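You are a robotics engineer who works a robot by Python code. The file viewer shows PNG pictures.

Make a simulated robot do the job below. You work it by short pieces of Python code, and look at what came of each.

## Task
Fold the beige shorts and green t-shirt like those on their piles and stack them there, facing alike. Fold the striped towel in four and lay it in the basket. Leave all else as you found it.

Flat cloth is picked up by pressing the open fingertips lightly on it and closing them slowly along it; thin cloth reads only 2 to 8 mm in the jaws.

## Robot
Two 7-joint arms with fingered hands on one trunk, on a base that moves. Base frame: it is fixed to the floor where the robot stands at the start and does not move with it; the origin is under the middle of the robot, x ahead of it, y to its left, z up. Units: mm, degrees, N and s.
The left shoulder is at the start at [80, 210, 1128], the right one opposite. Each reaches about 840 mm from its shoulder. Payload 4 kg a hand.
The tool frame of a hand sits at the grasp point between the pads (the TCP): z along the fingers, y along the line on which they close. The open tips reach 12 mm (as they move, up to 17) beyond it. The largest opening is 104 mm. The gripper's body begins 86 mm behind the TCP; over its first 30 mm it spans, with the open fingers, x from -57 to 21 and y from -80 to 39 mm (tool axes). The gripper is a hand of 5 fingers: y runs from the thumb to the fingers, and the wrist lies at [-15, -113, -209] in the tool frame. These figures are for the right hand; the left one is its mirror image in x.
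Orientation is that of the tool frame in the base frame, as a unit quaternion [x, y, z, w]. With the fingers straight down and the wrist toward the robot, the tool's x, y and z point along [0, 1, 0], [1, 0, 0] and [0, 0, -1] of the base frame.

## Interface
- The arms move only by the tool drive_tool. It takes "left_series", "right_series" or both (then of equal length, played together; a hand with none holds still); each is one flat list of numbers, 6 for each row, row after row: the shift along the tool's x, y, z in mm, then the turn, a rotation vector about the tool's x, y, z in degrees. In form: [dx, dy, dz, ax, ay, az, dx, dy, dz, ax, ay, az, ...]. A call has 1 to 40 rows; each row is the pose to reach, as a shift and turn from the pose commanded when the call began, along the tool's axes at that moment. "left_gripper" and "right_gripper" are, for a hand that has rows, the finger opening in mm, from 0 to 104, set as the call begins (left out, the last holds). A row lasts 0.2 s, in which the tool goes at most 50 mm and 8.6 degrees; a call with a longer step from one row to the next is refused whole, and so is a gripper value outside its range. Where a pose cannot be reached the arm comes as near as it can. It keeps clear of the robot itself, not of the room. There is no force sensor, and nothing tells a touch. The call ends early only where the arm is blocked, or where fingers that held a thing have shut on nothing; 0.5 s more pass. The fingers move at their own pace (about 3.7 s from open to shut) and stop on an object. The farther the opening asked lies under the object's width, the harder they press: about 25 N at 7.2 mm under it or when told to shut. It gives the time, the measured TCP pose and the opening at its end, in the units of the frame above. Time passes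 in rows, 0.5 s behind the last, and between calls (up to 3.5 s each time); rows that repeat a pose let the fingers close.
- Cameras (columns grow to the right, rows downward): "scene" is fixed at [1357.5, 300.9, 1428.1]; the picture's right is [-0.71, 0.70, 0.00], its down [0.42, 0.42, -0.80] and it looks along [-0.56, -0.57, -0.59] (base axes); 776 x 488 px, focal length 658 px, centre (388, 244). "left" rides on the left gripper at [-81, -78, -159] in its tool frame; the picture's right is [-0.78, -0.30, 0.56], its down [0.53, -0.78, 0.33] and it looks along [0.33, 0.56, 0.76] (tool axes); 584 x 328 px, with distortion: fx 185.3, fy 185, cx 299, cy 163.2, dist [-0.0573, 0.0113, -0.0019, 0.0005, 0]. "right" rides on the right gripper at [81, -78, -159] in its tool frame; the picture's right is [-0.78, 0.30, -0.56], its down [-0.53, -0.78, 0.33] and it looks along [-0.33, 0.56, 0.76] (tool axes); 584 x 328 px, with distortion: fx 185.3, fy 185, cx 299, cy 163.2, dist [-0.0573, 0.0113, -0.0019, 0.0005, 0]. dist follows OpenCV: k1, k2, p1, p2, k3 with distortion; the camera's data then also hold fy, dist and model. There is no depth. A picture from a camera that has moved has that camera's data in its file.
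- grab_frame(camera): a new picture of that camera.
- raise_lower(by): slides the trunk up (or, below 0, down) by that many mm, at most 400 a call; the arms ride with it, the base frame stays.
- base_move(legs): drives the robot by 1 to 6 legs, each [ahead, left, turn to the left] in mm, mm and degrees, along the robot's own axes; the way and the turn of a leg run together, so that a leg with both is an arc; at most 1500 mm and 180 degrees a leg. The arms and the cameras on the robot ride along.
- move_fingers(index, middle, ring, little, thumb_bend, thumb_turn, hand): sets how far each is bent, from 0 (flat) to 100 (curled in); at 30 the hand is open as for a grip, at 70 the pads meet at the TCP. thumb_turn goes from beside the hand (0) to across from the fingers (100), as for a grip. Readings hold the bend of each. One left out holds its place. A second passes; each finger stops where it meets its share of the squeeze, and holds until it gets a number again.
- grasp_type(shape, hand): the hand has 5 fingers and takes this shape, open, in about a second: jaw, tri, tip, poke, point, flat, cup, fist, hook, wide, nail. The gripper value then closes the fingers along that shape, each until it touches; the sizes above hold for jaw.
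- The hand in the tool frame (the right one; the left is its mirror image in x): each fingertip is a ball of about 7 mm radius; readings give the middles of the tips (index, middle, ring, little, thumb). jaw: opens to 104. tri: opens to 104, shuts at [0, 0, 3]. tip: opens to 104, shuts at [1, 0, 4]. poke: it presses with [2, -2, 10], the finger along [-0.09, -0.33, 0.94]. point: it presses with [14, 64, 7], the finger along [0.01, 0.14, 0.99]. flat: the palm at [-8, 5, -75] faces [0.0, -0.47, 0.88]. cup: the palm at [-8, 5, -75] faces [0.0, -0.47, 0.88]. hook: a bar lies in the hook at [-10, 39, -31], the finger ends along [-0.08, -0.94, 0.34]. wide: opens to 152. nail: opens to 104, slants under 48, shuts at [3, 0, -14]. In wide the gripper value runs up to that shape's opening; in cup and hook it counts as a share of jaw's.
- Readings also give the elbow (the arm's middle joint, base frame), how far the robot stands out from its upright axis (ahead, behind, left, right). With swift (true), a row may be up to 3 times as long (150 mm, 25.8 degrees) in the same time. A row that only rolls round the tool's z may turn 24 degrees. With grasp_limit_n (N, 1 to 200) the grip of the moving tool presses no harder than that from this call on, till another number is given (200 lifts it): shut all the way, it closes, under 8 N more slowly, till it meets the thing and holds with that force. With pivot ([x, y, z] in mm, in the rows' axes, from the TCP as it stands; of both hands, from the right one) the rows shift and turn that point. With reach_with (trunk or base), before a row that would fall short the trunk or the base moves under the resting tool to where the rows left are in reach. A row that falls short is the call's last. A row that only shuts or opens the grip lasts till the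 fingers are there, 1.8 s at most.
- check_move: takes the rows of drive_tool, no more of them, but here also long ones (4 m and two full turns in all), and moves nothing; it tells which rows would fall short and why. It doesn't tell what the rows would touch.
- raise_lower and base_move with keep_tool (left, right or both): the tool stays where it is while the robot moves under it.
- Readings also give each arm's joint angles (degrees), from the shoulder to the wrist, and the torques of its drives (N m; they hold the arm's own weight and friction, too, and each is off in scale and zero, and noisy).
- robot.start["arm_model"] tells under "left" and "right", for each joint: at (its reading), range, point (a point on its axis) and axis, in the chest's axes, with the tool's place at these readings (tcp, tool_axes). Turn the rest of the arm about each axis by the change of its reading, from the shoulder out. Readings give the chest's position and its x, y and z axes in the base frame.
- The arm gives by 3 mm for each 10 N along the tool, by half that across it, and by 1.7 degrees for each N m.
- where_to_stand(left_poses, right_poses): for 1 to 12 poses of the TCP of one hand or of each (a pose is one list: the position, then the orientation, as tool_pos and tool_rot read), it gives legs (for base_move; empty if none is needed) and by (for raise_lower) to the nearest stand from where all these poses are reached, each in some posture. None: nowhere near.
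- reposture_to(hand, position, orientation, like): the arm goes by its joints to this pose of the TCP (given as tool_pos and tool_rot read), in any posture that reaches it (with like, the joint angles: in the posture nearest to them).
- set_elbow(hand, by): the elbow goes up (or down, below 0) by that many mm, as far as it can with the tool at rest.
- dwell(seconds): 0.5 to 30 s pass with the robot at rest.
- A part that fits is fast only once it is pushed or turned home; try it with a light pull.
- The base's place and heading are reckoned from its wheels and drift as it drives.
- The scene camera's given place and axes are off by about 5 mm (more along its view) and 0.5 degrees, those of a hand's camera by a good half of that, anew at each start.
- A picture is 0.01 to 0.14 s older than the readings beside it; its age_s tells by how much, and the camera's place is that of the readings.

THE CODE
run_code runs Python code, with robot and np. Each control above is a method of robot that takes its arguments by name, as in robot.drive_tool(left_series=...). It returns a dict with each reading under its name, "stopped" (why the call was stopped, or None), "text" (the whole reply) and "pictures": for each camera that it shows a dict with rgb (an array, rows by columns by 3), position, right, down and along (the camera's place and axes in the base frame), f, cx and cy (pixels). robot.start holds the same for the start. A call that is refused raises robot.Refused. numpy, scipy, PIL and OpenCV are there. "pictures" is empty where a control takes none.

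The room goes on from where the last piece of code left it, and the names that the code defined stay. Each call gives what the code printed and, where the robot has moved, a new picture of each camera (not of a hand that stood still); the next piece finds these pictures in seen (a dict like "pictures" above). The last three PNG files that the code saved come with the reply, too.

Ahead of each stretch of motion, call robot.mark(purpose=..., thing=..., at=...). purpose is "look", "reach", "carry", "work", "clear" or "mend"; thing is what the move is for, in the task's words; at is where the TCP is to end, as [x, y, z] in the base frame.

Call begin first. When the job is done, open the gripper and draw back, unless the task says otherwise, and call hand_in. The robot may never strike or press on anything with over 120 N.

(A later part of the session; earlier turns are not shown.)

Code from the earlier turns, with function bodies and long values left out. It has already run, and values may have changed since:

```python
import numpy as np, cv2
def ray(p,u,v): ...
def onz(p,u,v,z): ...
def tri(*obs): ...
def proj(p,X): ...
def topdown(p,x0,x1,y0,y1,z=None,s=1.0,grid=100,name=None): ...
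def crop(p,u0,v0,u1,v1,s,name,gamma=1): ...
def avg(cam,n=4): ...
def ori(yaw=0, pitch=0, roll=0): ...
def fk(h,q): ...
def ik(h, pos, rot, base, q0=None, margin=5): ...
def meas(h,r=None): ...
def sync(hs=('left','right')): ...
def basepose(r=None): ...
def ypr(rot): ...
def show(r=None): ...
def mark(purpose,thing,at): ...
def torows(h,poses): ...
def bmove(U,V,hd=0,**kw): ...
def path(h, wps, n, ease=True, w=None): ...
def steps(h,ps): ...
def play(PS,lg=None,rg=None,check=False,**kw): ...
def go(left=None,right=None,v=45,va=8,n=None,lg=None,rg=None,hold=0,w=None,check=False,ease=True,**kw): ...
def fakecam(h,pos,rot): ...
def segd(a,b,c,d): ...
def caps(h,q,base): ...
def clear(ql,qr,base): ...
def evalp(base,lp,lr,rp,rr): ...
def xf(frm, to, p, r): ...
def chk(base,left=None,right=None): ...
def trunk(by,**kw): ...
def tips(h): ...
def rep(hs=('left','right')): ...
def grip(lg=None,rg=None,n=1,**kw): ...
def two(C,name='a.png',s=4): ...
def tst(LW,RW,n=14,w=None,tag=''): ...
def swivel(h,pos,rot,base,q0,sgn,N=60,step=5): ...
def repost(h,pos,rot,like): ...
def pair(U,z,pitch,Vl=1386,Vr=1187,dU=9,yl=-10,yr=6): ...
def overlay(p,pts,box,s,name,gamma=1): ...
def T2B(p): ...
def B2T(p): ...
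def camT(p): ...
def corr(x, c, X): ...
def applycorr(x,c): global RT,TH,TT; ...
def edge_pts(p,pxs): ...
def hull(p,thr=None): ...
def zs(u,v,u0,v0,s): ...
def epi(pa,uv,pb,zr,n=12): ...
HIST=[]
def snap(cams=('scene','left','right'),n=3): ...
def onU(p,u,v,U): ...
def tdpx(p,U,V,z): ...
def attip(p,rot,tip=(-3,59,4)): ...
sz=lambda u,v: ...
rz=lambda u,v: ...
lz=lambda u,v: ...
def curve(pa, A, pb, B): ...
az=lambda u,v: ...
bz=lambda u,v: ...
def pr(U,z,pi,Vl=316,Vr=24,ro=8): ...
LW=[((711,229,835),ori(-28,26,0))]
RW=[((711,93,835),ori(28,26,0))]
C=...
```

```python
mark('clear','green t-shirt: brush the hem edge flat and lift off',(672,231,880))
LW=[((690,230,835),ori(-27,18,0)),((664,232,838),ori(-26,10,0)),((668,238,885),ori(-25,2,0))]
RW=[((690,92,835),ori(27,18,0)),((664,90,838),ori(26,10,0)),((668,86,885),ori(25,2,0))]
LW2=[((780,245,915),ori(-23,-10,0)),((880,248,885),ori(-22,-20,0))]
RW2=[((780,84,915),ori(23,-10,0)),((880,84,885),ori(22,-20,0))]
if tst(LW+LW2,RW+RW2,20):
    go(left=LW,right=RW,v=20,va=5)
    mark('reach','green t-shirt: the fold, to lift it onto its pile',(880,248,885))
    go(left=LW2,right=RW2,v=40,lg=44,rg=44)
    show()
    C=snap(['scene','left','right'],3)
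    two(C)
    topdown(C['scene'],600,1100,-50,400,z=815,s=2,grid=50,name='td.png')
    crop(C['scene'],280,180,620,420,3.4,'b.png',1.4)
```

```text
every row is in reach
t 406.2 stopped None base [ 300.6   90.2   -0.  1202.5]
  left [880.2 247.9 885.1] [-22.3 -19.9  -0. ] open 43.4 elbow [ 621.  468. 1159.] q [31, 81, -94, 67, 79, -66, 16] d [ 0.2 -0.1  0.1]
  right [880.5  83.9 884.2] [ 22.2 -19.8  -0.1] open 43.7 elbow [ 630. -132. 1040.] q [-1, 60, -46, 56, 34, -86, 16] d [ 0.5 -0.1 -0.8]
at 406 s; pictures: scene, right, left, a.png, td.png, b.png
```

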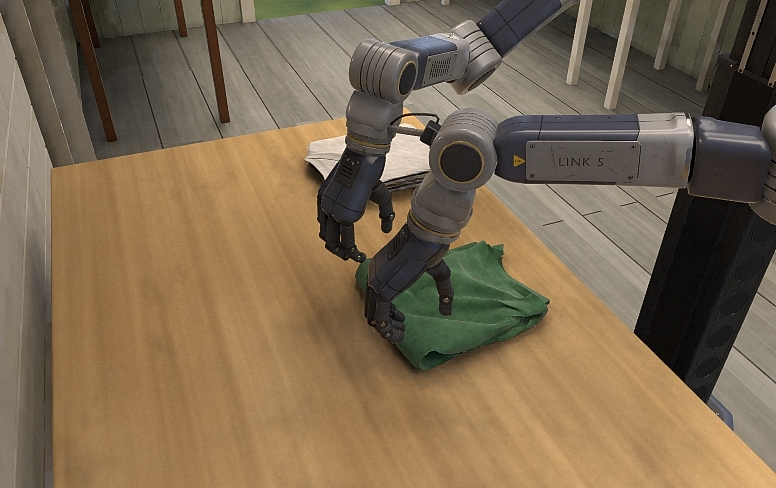

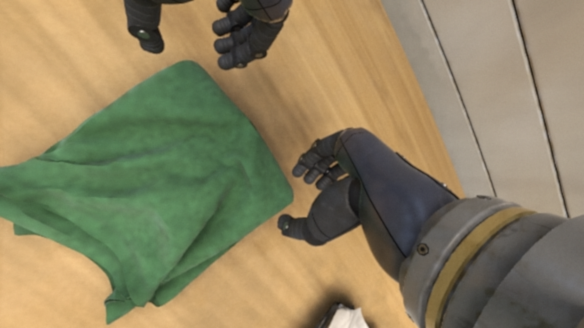

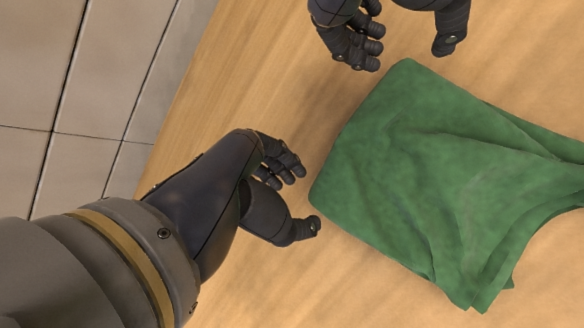

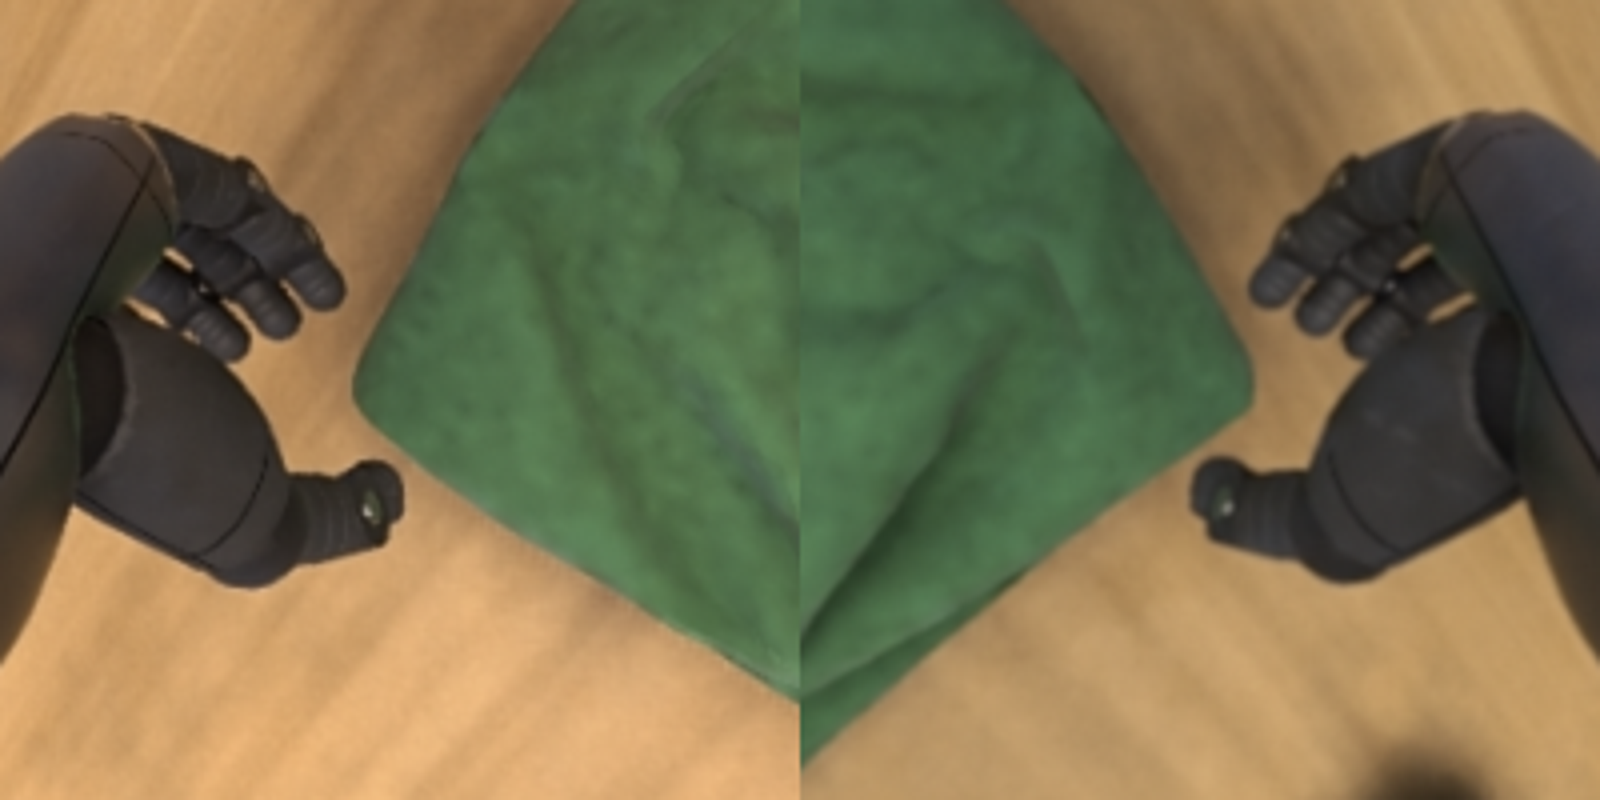

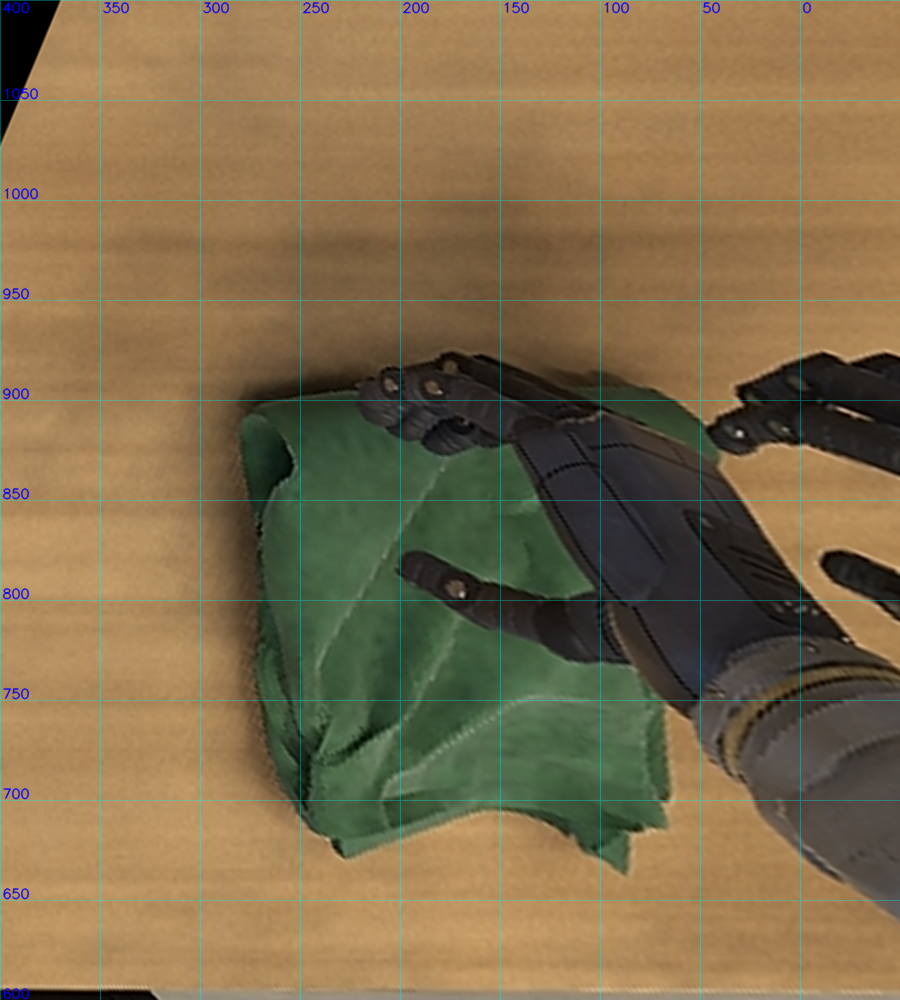

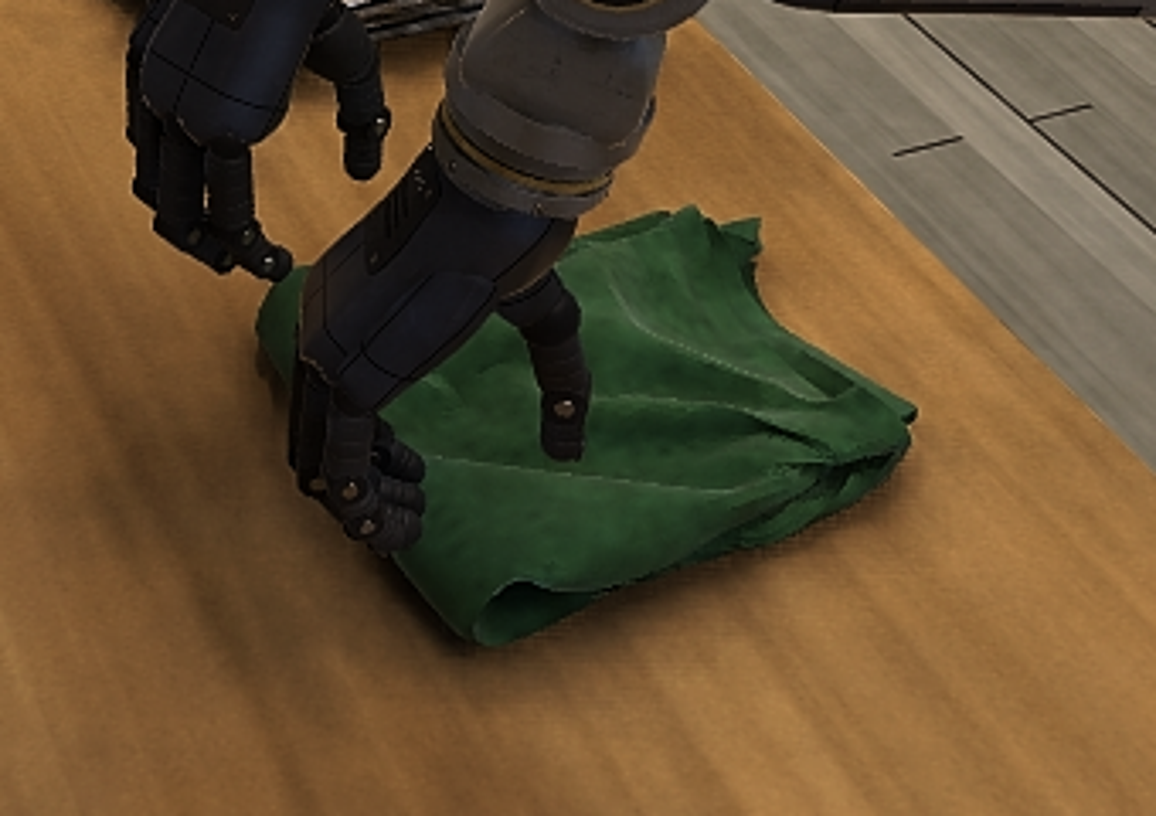

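```python
lc=C['left'];rc=C['right'];sc=C['scene']
topdown(lc,640,960,20,320,z=822,s=3,grid=20,name='l.png')
topdown(rc,640,960,20,320,z=822,s=3,grid=20,name='r.png')
print(tri((lc,308,197),(rc,190,60)))
print(tri((lc,409,58),(rc,293,196)))
print(tri((sc,434,350.5),(lc,314,207)))
for z in (810,820,830):
    print(z,[onz(lc,*uv,z).round(0) for uv in [(309,194),(322,168),(340,133),(380,80)]],[onz(rc,*uv,z).round(0) for uv in [(293,192),(275,160),(250,122),(205,68)]])
print(tips('left').round(0));print(tips('right').round(0))
```

```text
(array([872.99655684, 242.12971638, 887.8105248 ]), [0.5298550506925439, 0.5298550506923051])
(array([870.83641904,  95.90639318, 903.39066516]), [3.141911281048852, 3.1419112810488747])
(array([872.03821397, 267.88284524, 831.28845387]), [1.1580276784396848, 1.1580276784396177])
810 [array([894., 265., 810.]), array([901., 223., 810.]), array([908., 169., 810.]), array([904.,  85., 810.])] [array([902.,  66., 810.]), array([908., 119., 810.]), array([909., 181., 810.]), array([900., 267., 810.])]
820 [array([892., 262., 820.]), array([898., 222., 820.]), array([905., 170., 820.]), array([901.,  89., 820.])] [array([899.,  69., 820.]), array([905., 121., 820.]), array([906., 180., 820.]), array([898., 262., 820.])]
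830 [array([889., 259., 830.]), array([895., 220., 830.]), array([902., 170., 830.]), array([898.,  93., 830.])] [array([897.,  73., 830.]), array([902., 122., 830.]), array([903., 179., 830.]), array([895., 258., 830.])]
[[901. 232. 872.]
 [908. 248. 872.]
 [915. 263. 875.]
 [927. 275. 885.]
 [853. 259. 892.]]
[[903.  99. 871.]
 [909.  83. 870.]
 [916.  69. 874.]
 [927.  58. 885.]
 [854.  72. 892.]]
at 406 s; pictures: l.png, r.png
```

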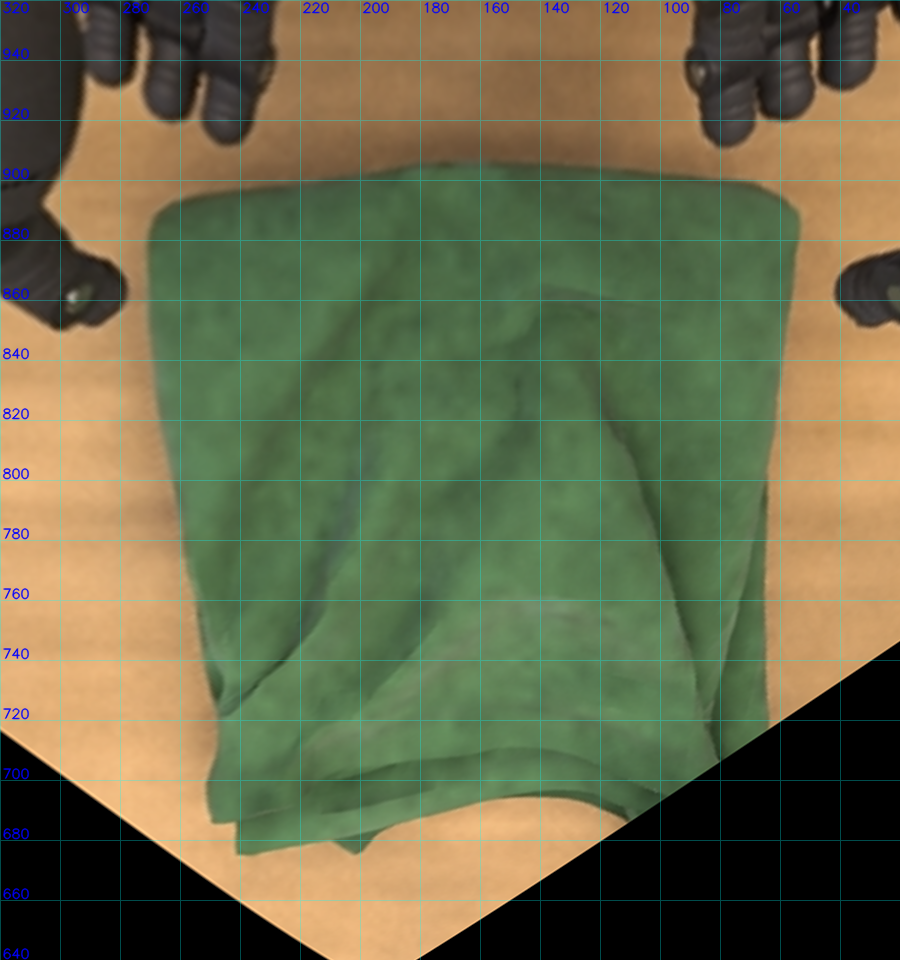

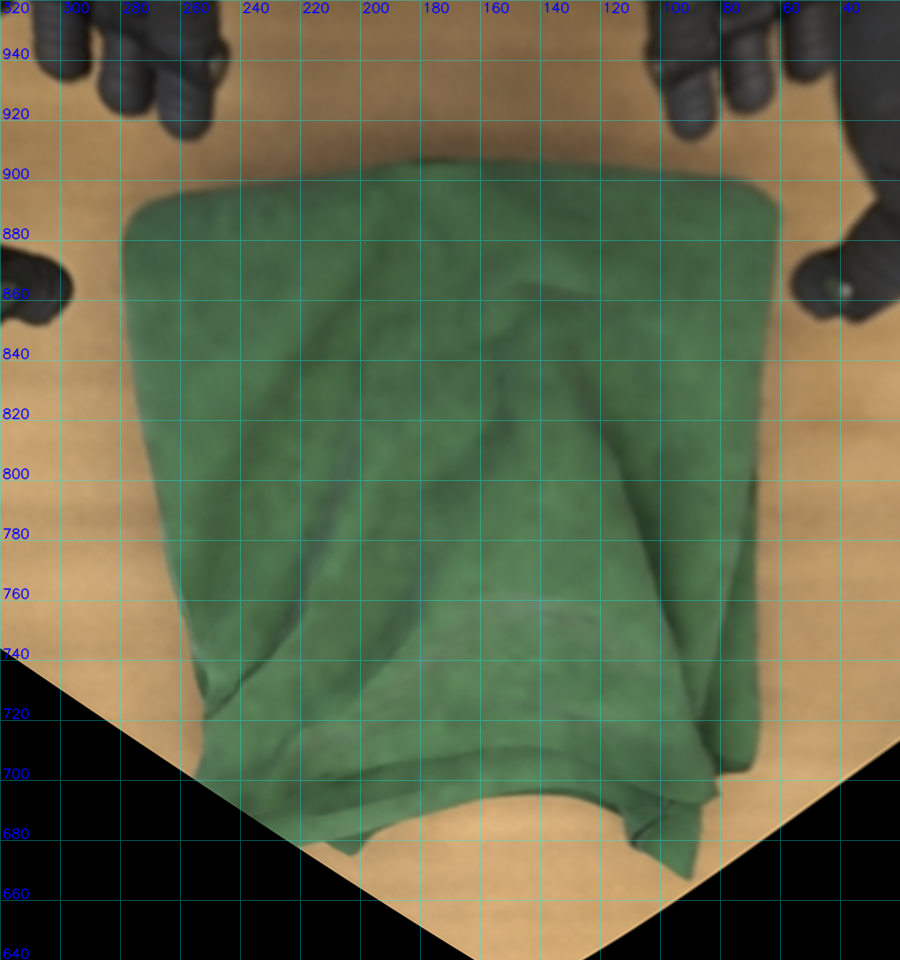

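```python
mark('reach','green t-shirt: pinch the fold',(884,245,819))
LW=[((886,246,850),ori(-22,-14,0)),((883,245,819),ori(-22,-10,0))]
RW=[((890,86,850),ori(22,-14,0)),((887,87,819),ori(22,-10,0))]
if tst(LW,RW,6):
    go(left=LW,right=RW,v=18,lg=42,rg=42)
    show()
    print(tips('left').round(0));print(tips('right').round(0))
    C0=snap(['left','right'],2)
    grip(0,0,n=2)
    C=snap(['scene','left','right'],3)
    two(C0,'b.png');two(C)
    crop(C['scene'],280,180,620,420,3.4,'c.png',1.4)
```

```text
every row is in reach
t 408.1 stopped None base [ 300.6   90.2   -0.  1203.1]
  left [882.4 245.  819.1] [-22.1 -10.2   0.1] open 42.8 elbow [ 599.  482. 1118.] q [35, 73, -100, 71, 67, -50, 21] d [-0.6 -0.   0.1]
  right [887.3  87.2 819. ] [ 22.2 -10.1   0.1] open 43.4 elbow [ 593. -146.  996.] q [3, 49, -48, 60, 27, -70, 16] d [0.3 0.2 0. ]
[[905. 229. 810.]
 [911. 245. 810.]
 [919. 259. 813.]
 [929. 272. 825.]
 [855. 256. 822.]]
[[911. 103. 811.]
 [916.  88. 810.]
 [924.  72. 813.]
 [932.  61. 828.]
 [861.  77. 821.]]
at 411 s; pictures: scene, right, left, b.png, a.png, c.png
```

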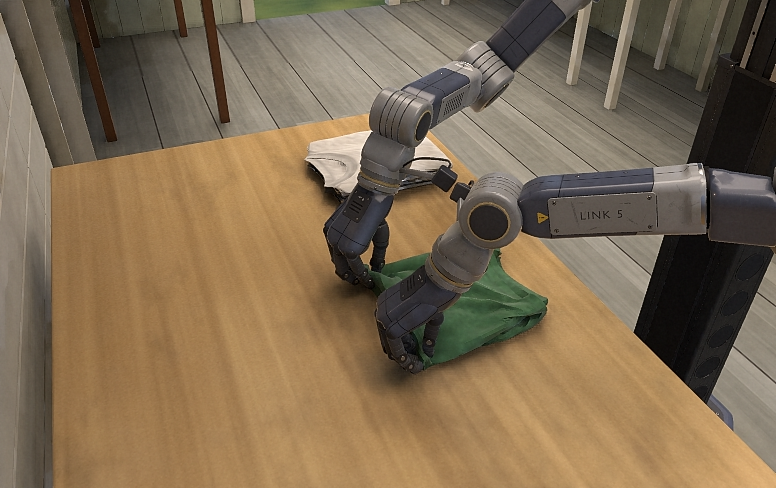

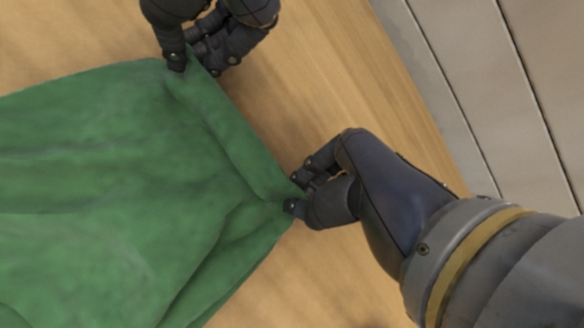

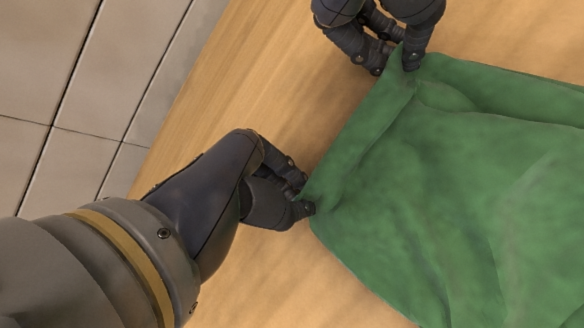

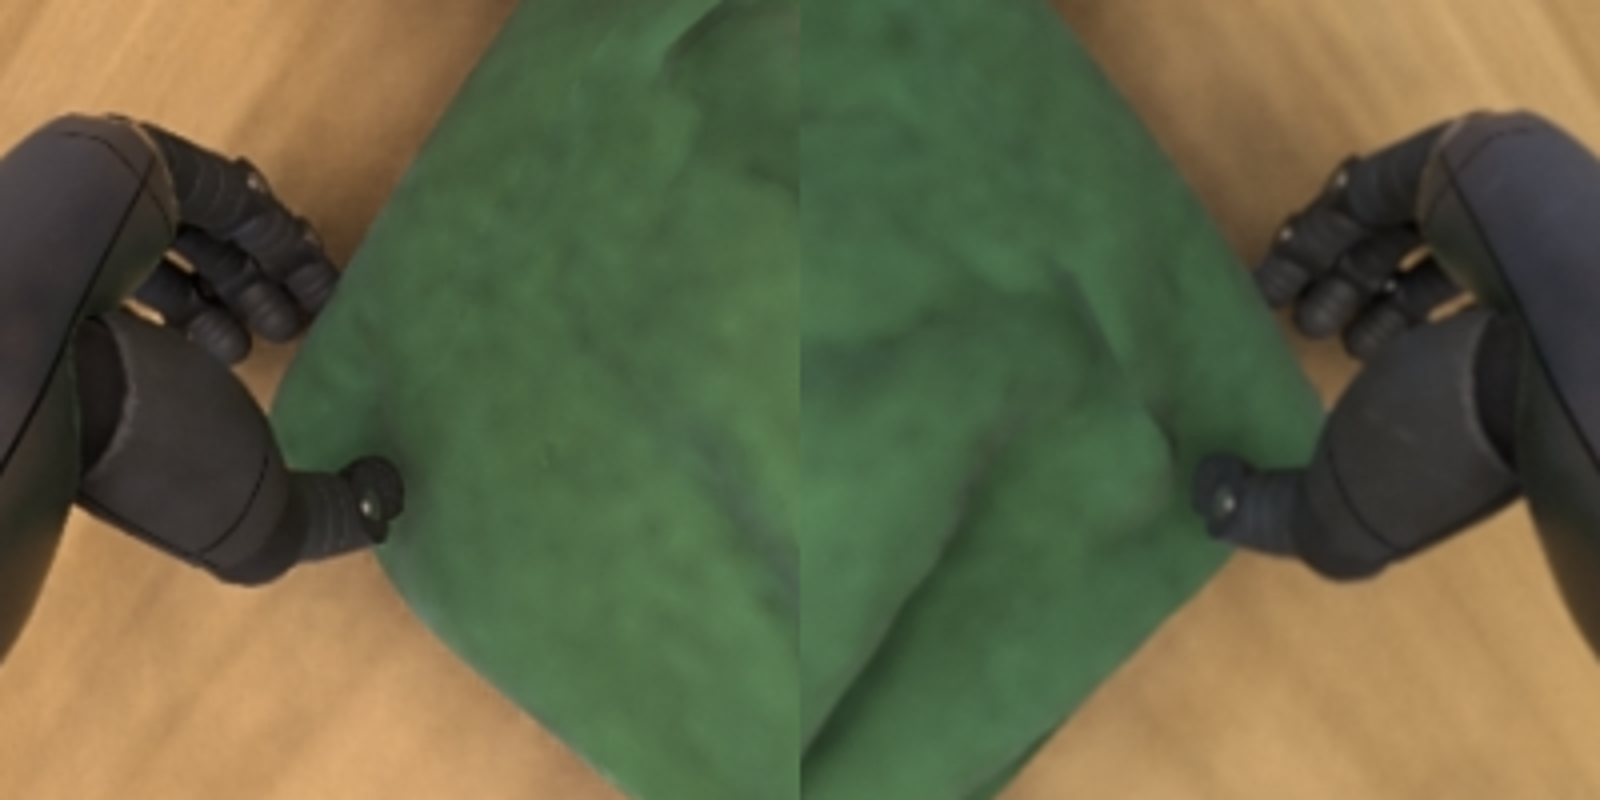

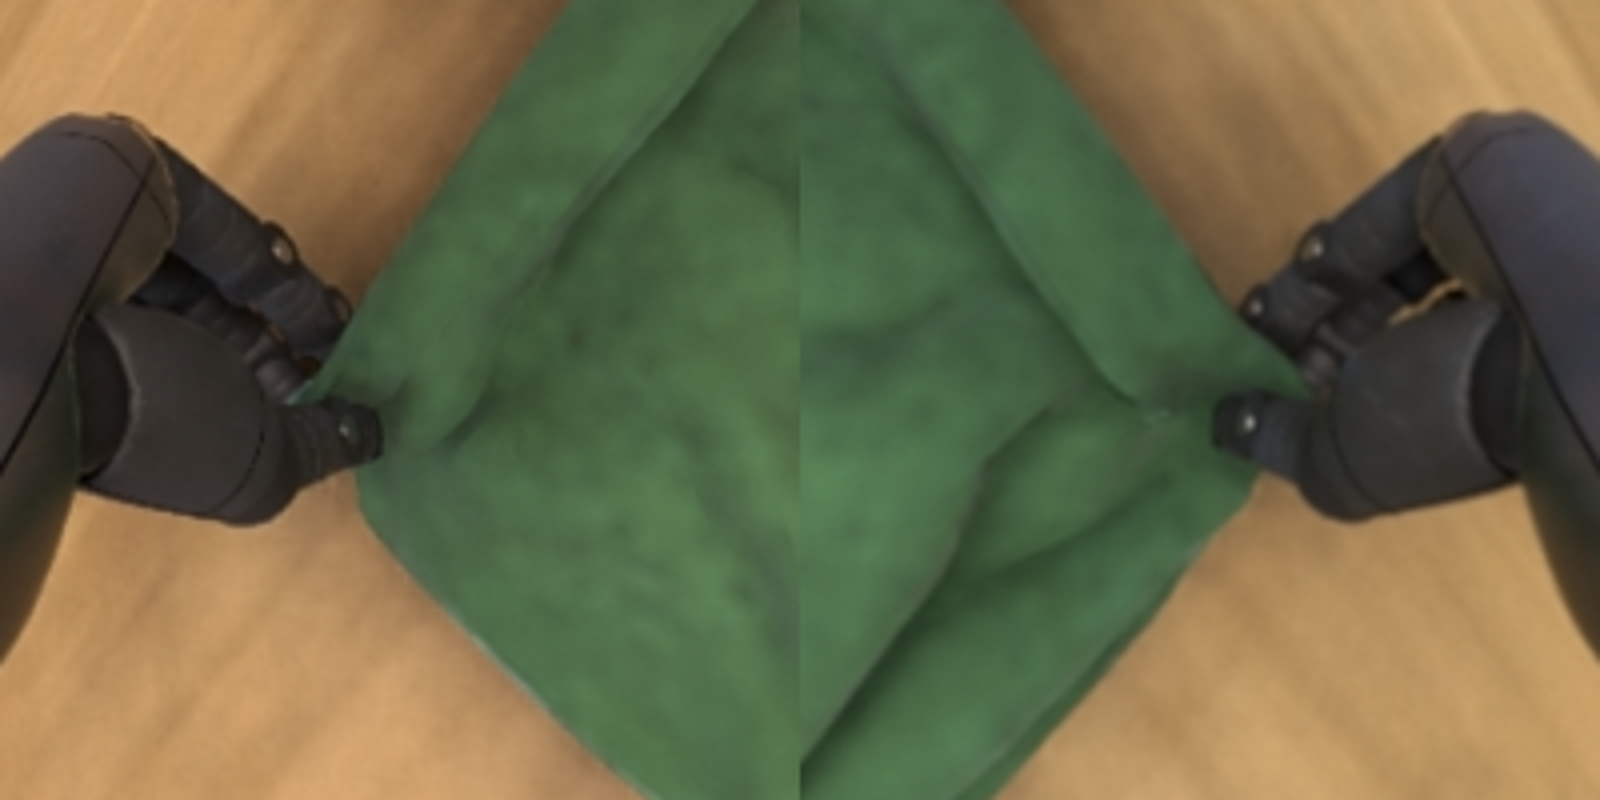

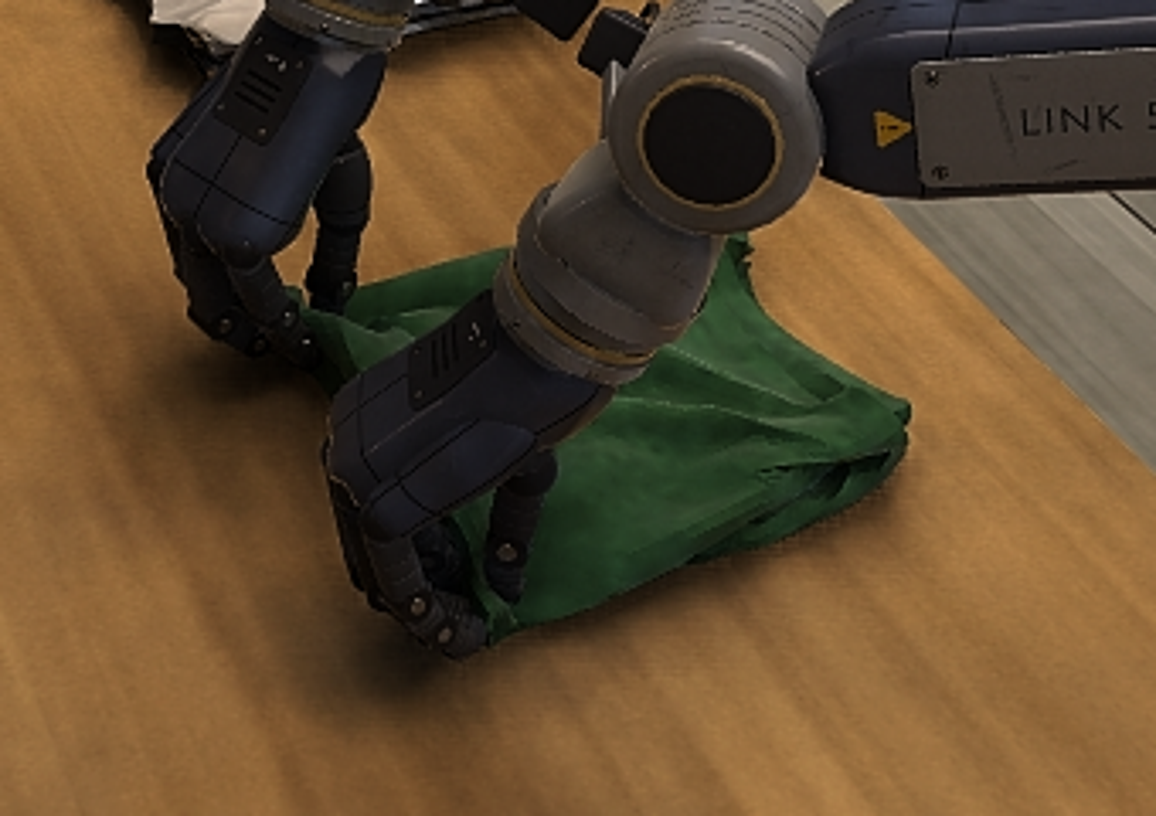

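```python
mark('carry','green t-shirt',(850,245,945))
LW=[((878,245,860),ori(-22,-9,0)),((850,245,945),ori(-22,-3,0))]
RW=[((881,87,860),ori(22,-9,0)),((851,86,945),ori(22,-3,0))]
go(left=LW,right=RW,v=28)
show()
C=snap(['scene','left','right'],3)
two(C)
crop(C['scene'],280,160,620,420,3.4,'c.png',1.4)
```

```text
t 412.9 stopped None base [ 300.6   90.2   -0.  1201.9]
  left [850.  244.9 945.1] [-22.2  -3.3   0.1] open 0.0 elbow [ 568.  530. 1173.] q [46, 84, -93, 93, 68, -57, 30] d [-0.  -0.1  0.1]
  right [851.   85.7 944.5] [22.  -3.2 -0. ] open 0.0 elbow [ 598. -167. 1004.] q [8, 51, -47, 86, 26, -88, 23] d [-0.  -0.3 -0.5]
at 414 s; pictures: scene, right, left, a.png, c.png
```

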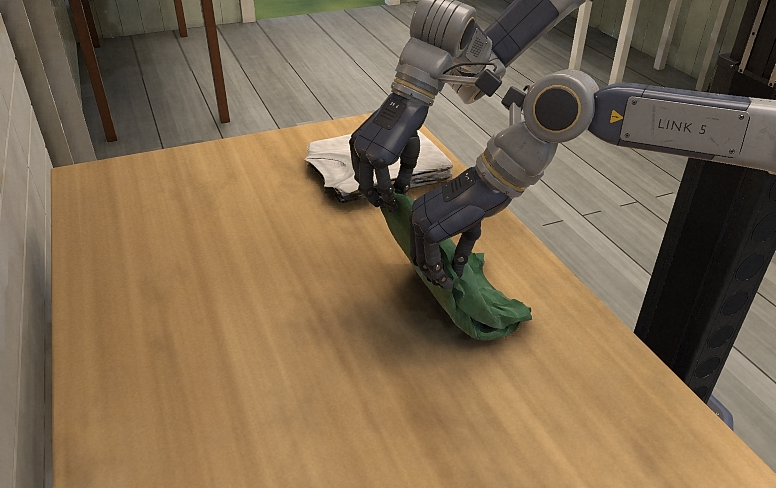

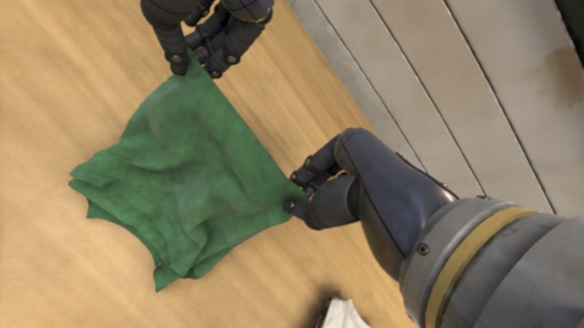

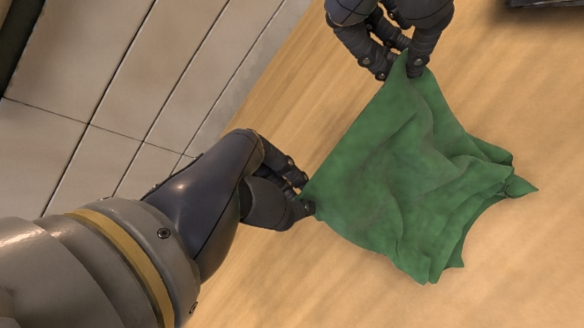

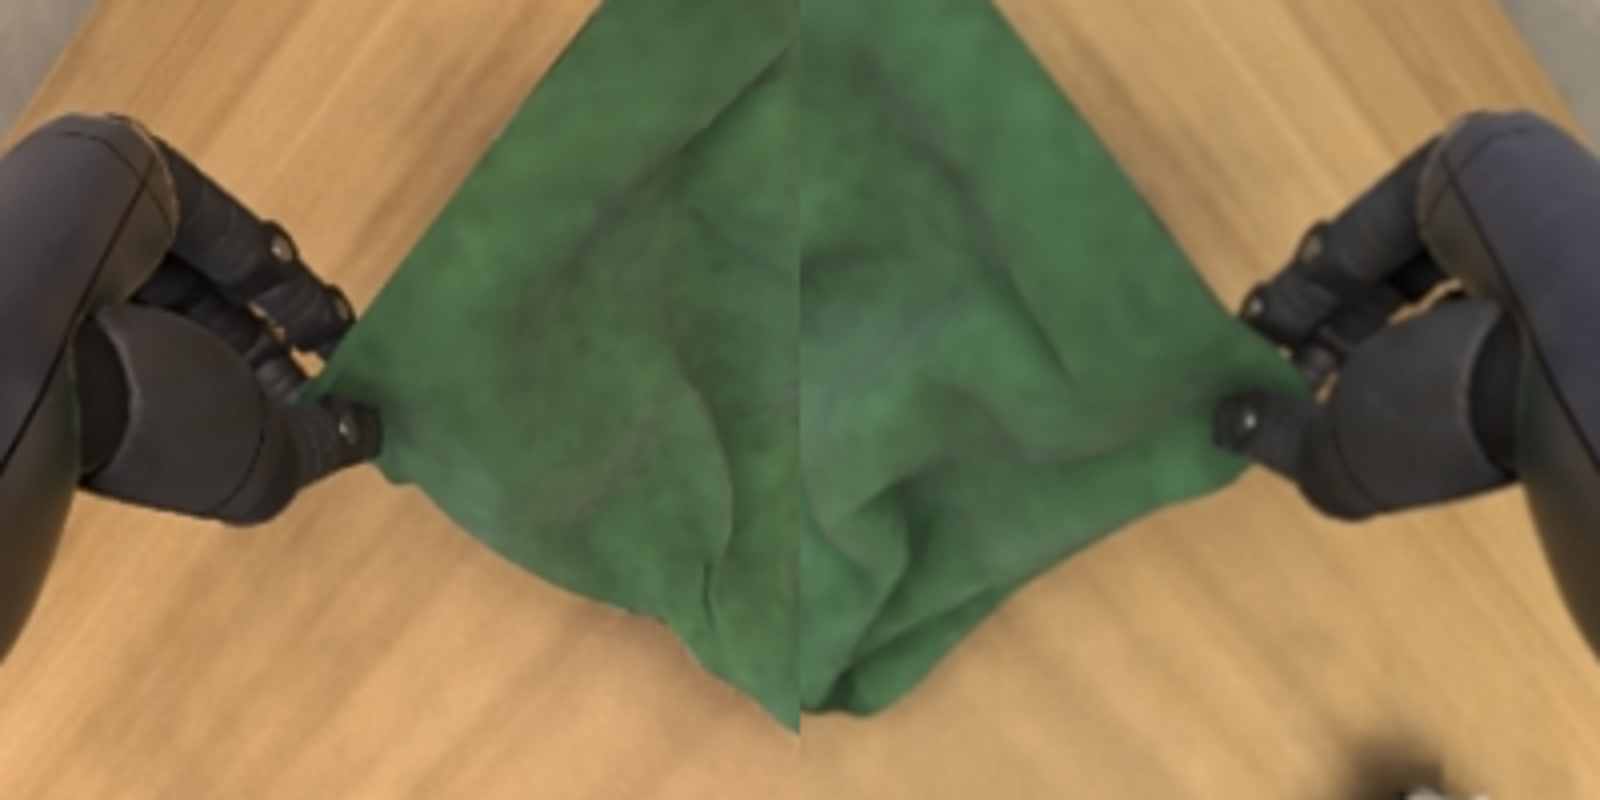

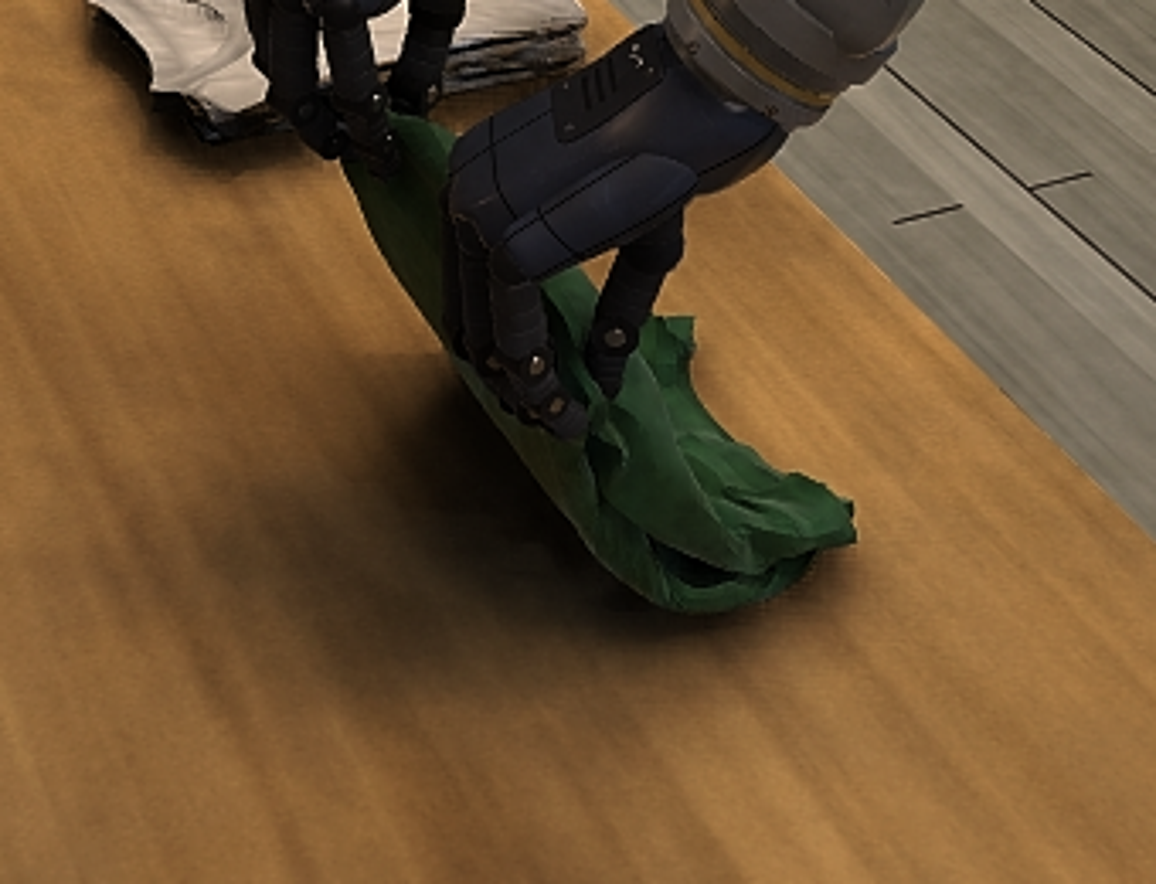

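```python
print(len(HIST))
cands=[]
for i,h in enumerate(HIST[-22:]):
    if 'left' in h: print(len(HIST)-22+i,np.round(h['left']['position']), 'scene' in h)
```

```text
52
30 [ 772.  460. 1159.] True
31 [ 772.  460. 1159.] True
32 [ 772.  459. 1159.] True
33 [ 772.  460. 1159.] True
34 [ 772.  459. 1159.] True
35 [ 706.   40. 1014.] True
36 [701.  25. 971.] False
37 [701.  27. 971.] True
38 [ 699.  118. 1045.] True
40 [697. 252. 991.] True
41 [696. 302. 951.] True
42 [ 807.  224. 1096.] True
43 [1016.  196. 1012.] True
44 [ 951.  198. 1059.] True
45 [ 732.  205. 1090.] True
46 [583. 218. 986.] True
47 [548. 224. 943.] True
48 [ 831.  181. 1061.] True
49 [806. 188. 989.] False
50 [806. 188. 990.] True
51 [ 755.  196. 1108.] True
at 414 s; pictures: none, as the robot has not moved
```

```python
h=HIST[35]
crop(h['left'],230,10,420,180,5,'l.png')
crop(HIST[32]['scene'],290,110,470,215,6,'b.png')
```

```text
at 414 s; pictures: l.png, b.png
```

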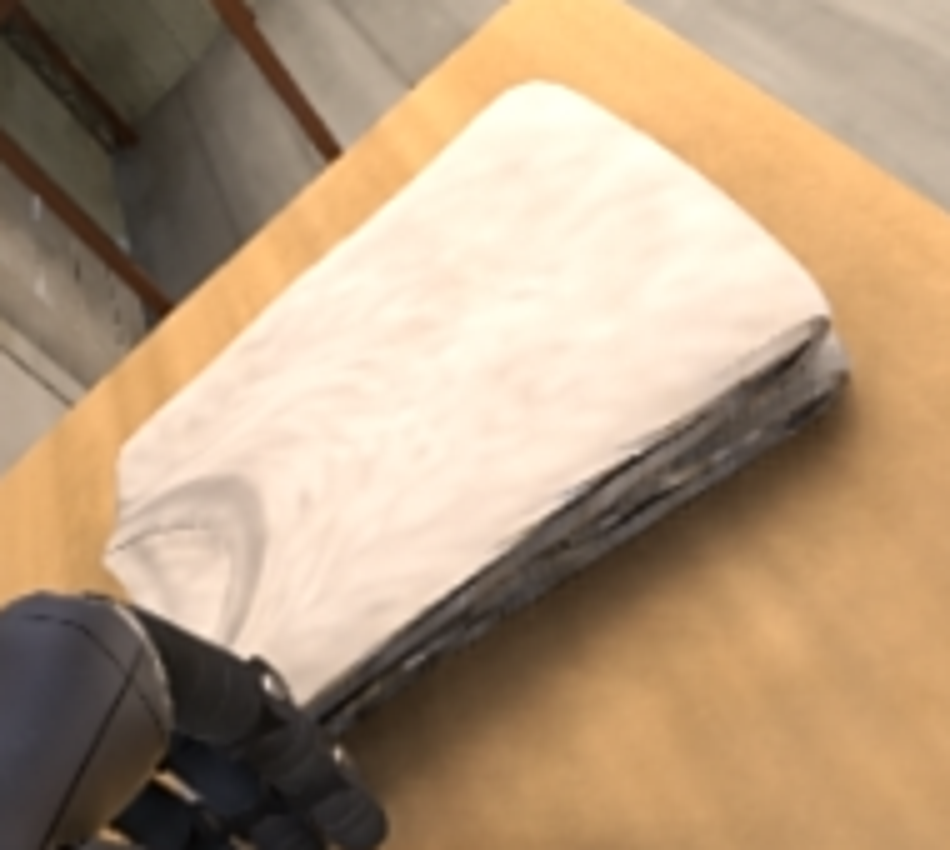

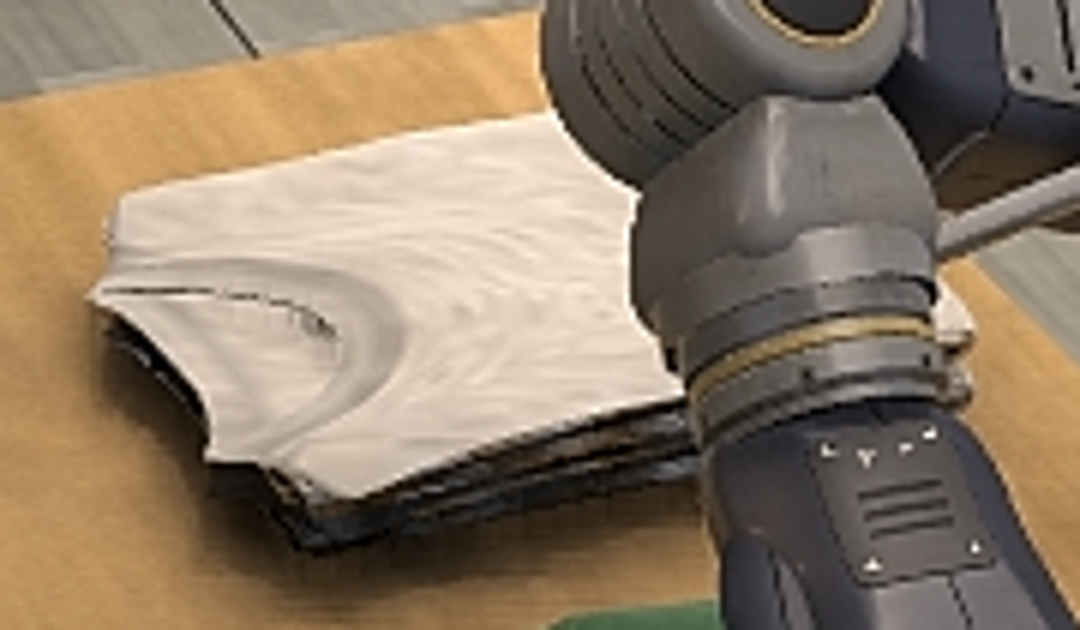

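```python
L=HIST[35]['left'];S=HIST[34]['scene']
def zl(u,v): return (230+u/5-0.5,10+v/5-0.5)
def zs6(u,v): return (290+u/6-0.5,110+v/6-0.5)
print('collar tip R',tri((L,*zl(104,558)),(S,*zs6(88,296))))
print('shoulder R',tri((L,*zl(122,447)),(S,*zs6(120,195))))
print('near-left',tri((L,*zl(828,318)),(S,*zs6(975,332))))
print('neck front',tri((L,*zl(256,500)),(S,*zs6(408,330))))
print('near right',tri((L,*zl(535,80)),(S,408,123.5)))
print('bottom near-left',onz(L,*zl(845,385),801),onz(S,*zs6(965,402),801))
for z in (830,840,850):
    topdown(L,590,930,-380,-70,z=z,s=1.6,grid=50,name=f't{z}.png')
from PIL import Image
ims=[Image.open(f't{z}.png') for z in (830,840,850)]
topdown(S,590,930,-380,-70,z=830,s=1.6,grid=50,name='s830.png');topdown(S,590,930,-380,-70,z=840,s=1.6,grid=50,name='s840.png');topdown(S,590,930,-380,-70,z=850,s=1.6,grid=50,name='s850.png')
ims2=[Image.open(f's{z}.png') for z in (830,840,850)]
W=Image.new('RGB',(sum(i.width for i in ims),ims[0].height*2))
for k in range(3): W.paste(ims[k],(k*ims[0].width,0));W.paste(ims2[k],(k*ims[0].width,ims[0].height))
W.save('a.png')
```

```text
collar tip R (array([ 876.46419044, -277.23285114,  825.18985506]), [0.8478259654106003, 0.8478259654107871])
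shoulder R (array([ 851.40421801, -322.71560877,  833.18579335]), [0.7743656252106599, 0.7743656252104408])
near-left (array([ 635.68131116, -144.34558918,  829.03925487]), [0.8172744508796248, 0.8172744508796449])
neck front (array([ 793.77555083, -218.2176941 ,  832.57806579]), [6.8276400481461605, 6.827640048146116])
near right (array([ 640.24420056, -330.4289521 ,  829.34447414]), [1.081349708497851, 1.0813497084980532])
bottom near-left [ 635.01557433 -148.88552415  801.        ] [ 634.11918952 -149.05504249  801.        ]
at 414 s; pictures: s840.png, s850.png, a.png
```

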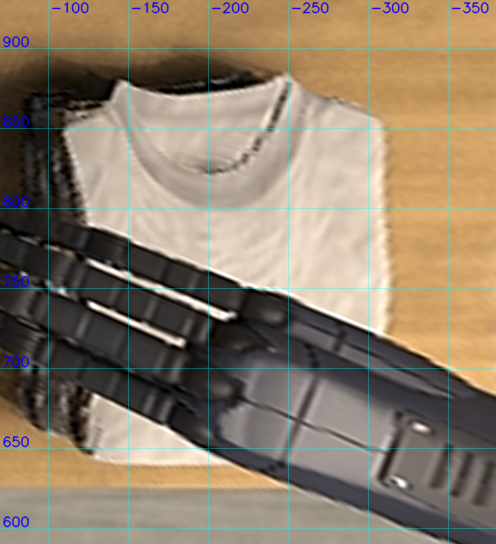

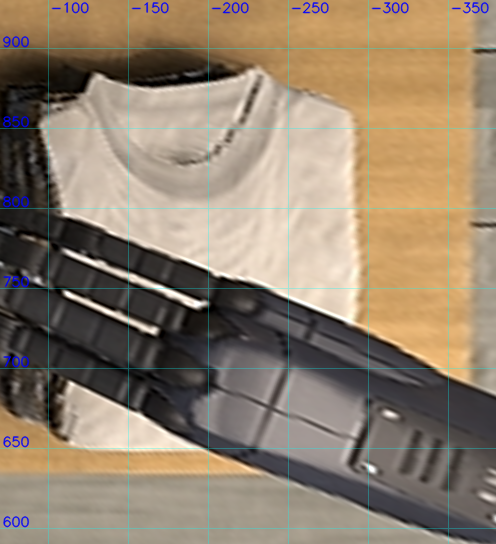

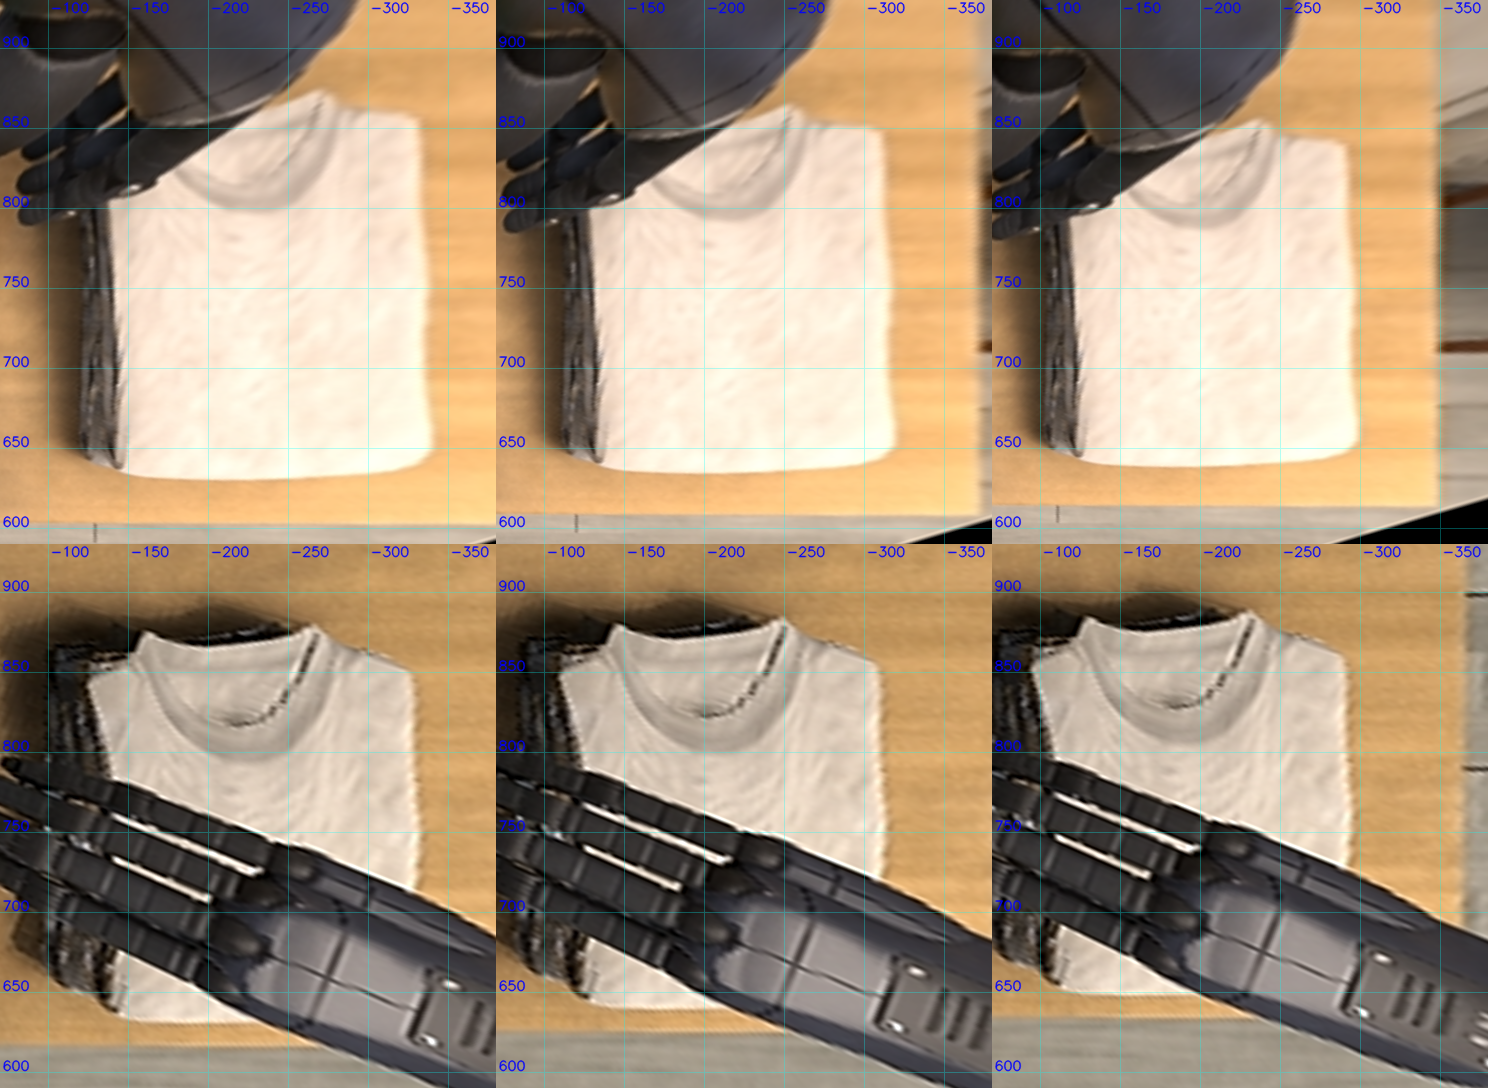

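```python
LW=[((850,243,1040),ori(-22,6,0)),((875,225,1095),ori(-22,12,0)),((960,175,1108),ori(-22,16,0))]
RW=[((850,84,1040),ori(22,6,0)),((875,66,1095),ori(22,12,0)),((960,16,1108),ori(22,16,0))]
chk((235,-225,0,1202),left=[((895,-140,1075),ori(-22,16,0)),((770,-149,965),ori(-22,25,0)),((642,-158,858),ori(-19,36,0)),((600,-158,858),ori(-19,36,0))],
   right=[((895,-299,1075),ori(22,16,0)),((774,-308,965),ori(22,25,0)),((648,-317,858),ori(25,36,0)),((606,-317,858),ori(25,36,0))])
if tst(LW,RW,14):
    mark('carry','green t-shirt: onto its pile',(895,-140,1108))
    go(left=LW,right=RW,v=26)
    show()
    C=snap(['scene','left','right'],3)
    two(C)
    crop(C['scene'],180,40,560,340,3.2,'c.png',1.5)
```

```text
(235, -225, 0, 1202) | every row is in reach
 every row is in reach
t 417.2 stopped None base [ 300.6   90.2   -0.  1200.7]
  left [ 959.2  174.5 1108.4] [-21.9  16.   -0. ] open 0.0 elbow [ 618.  478. 1222.] q [33, 95, -79, 78, 68, -54, 31] d [-0.8 -0.5  0.4]
  right [ 958.7   15.4 1108.1] [21.6 16.2  0. ] open 0.0 elbow [ 636. -196. 1070.] q [14, 67, -35, 79, 34, -79, 10] d [-1.3 -0.6  0.1]
at 419 s; pictures: scene, right, left, a.png, c.png
```

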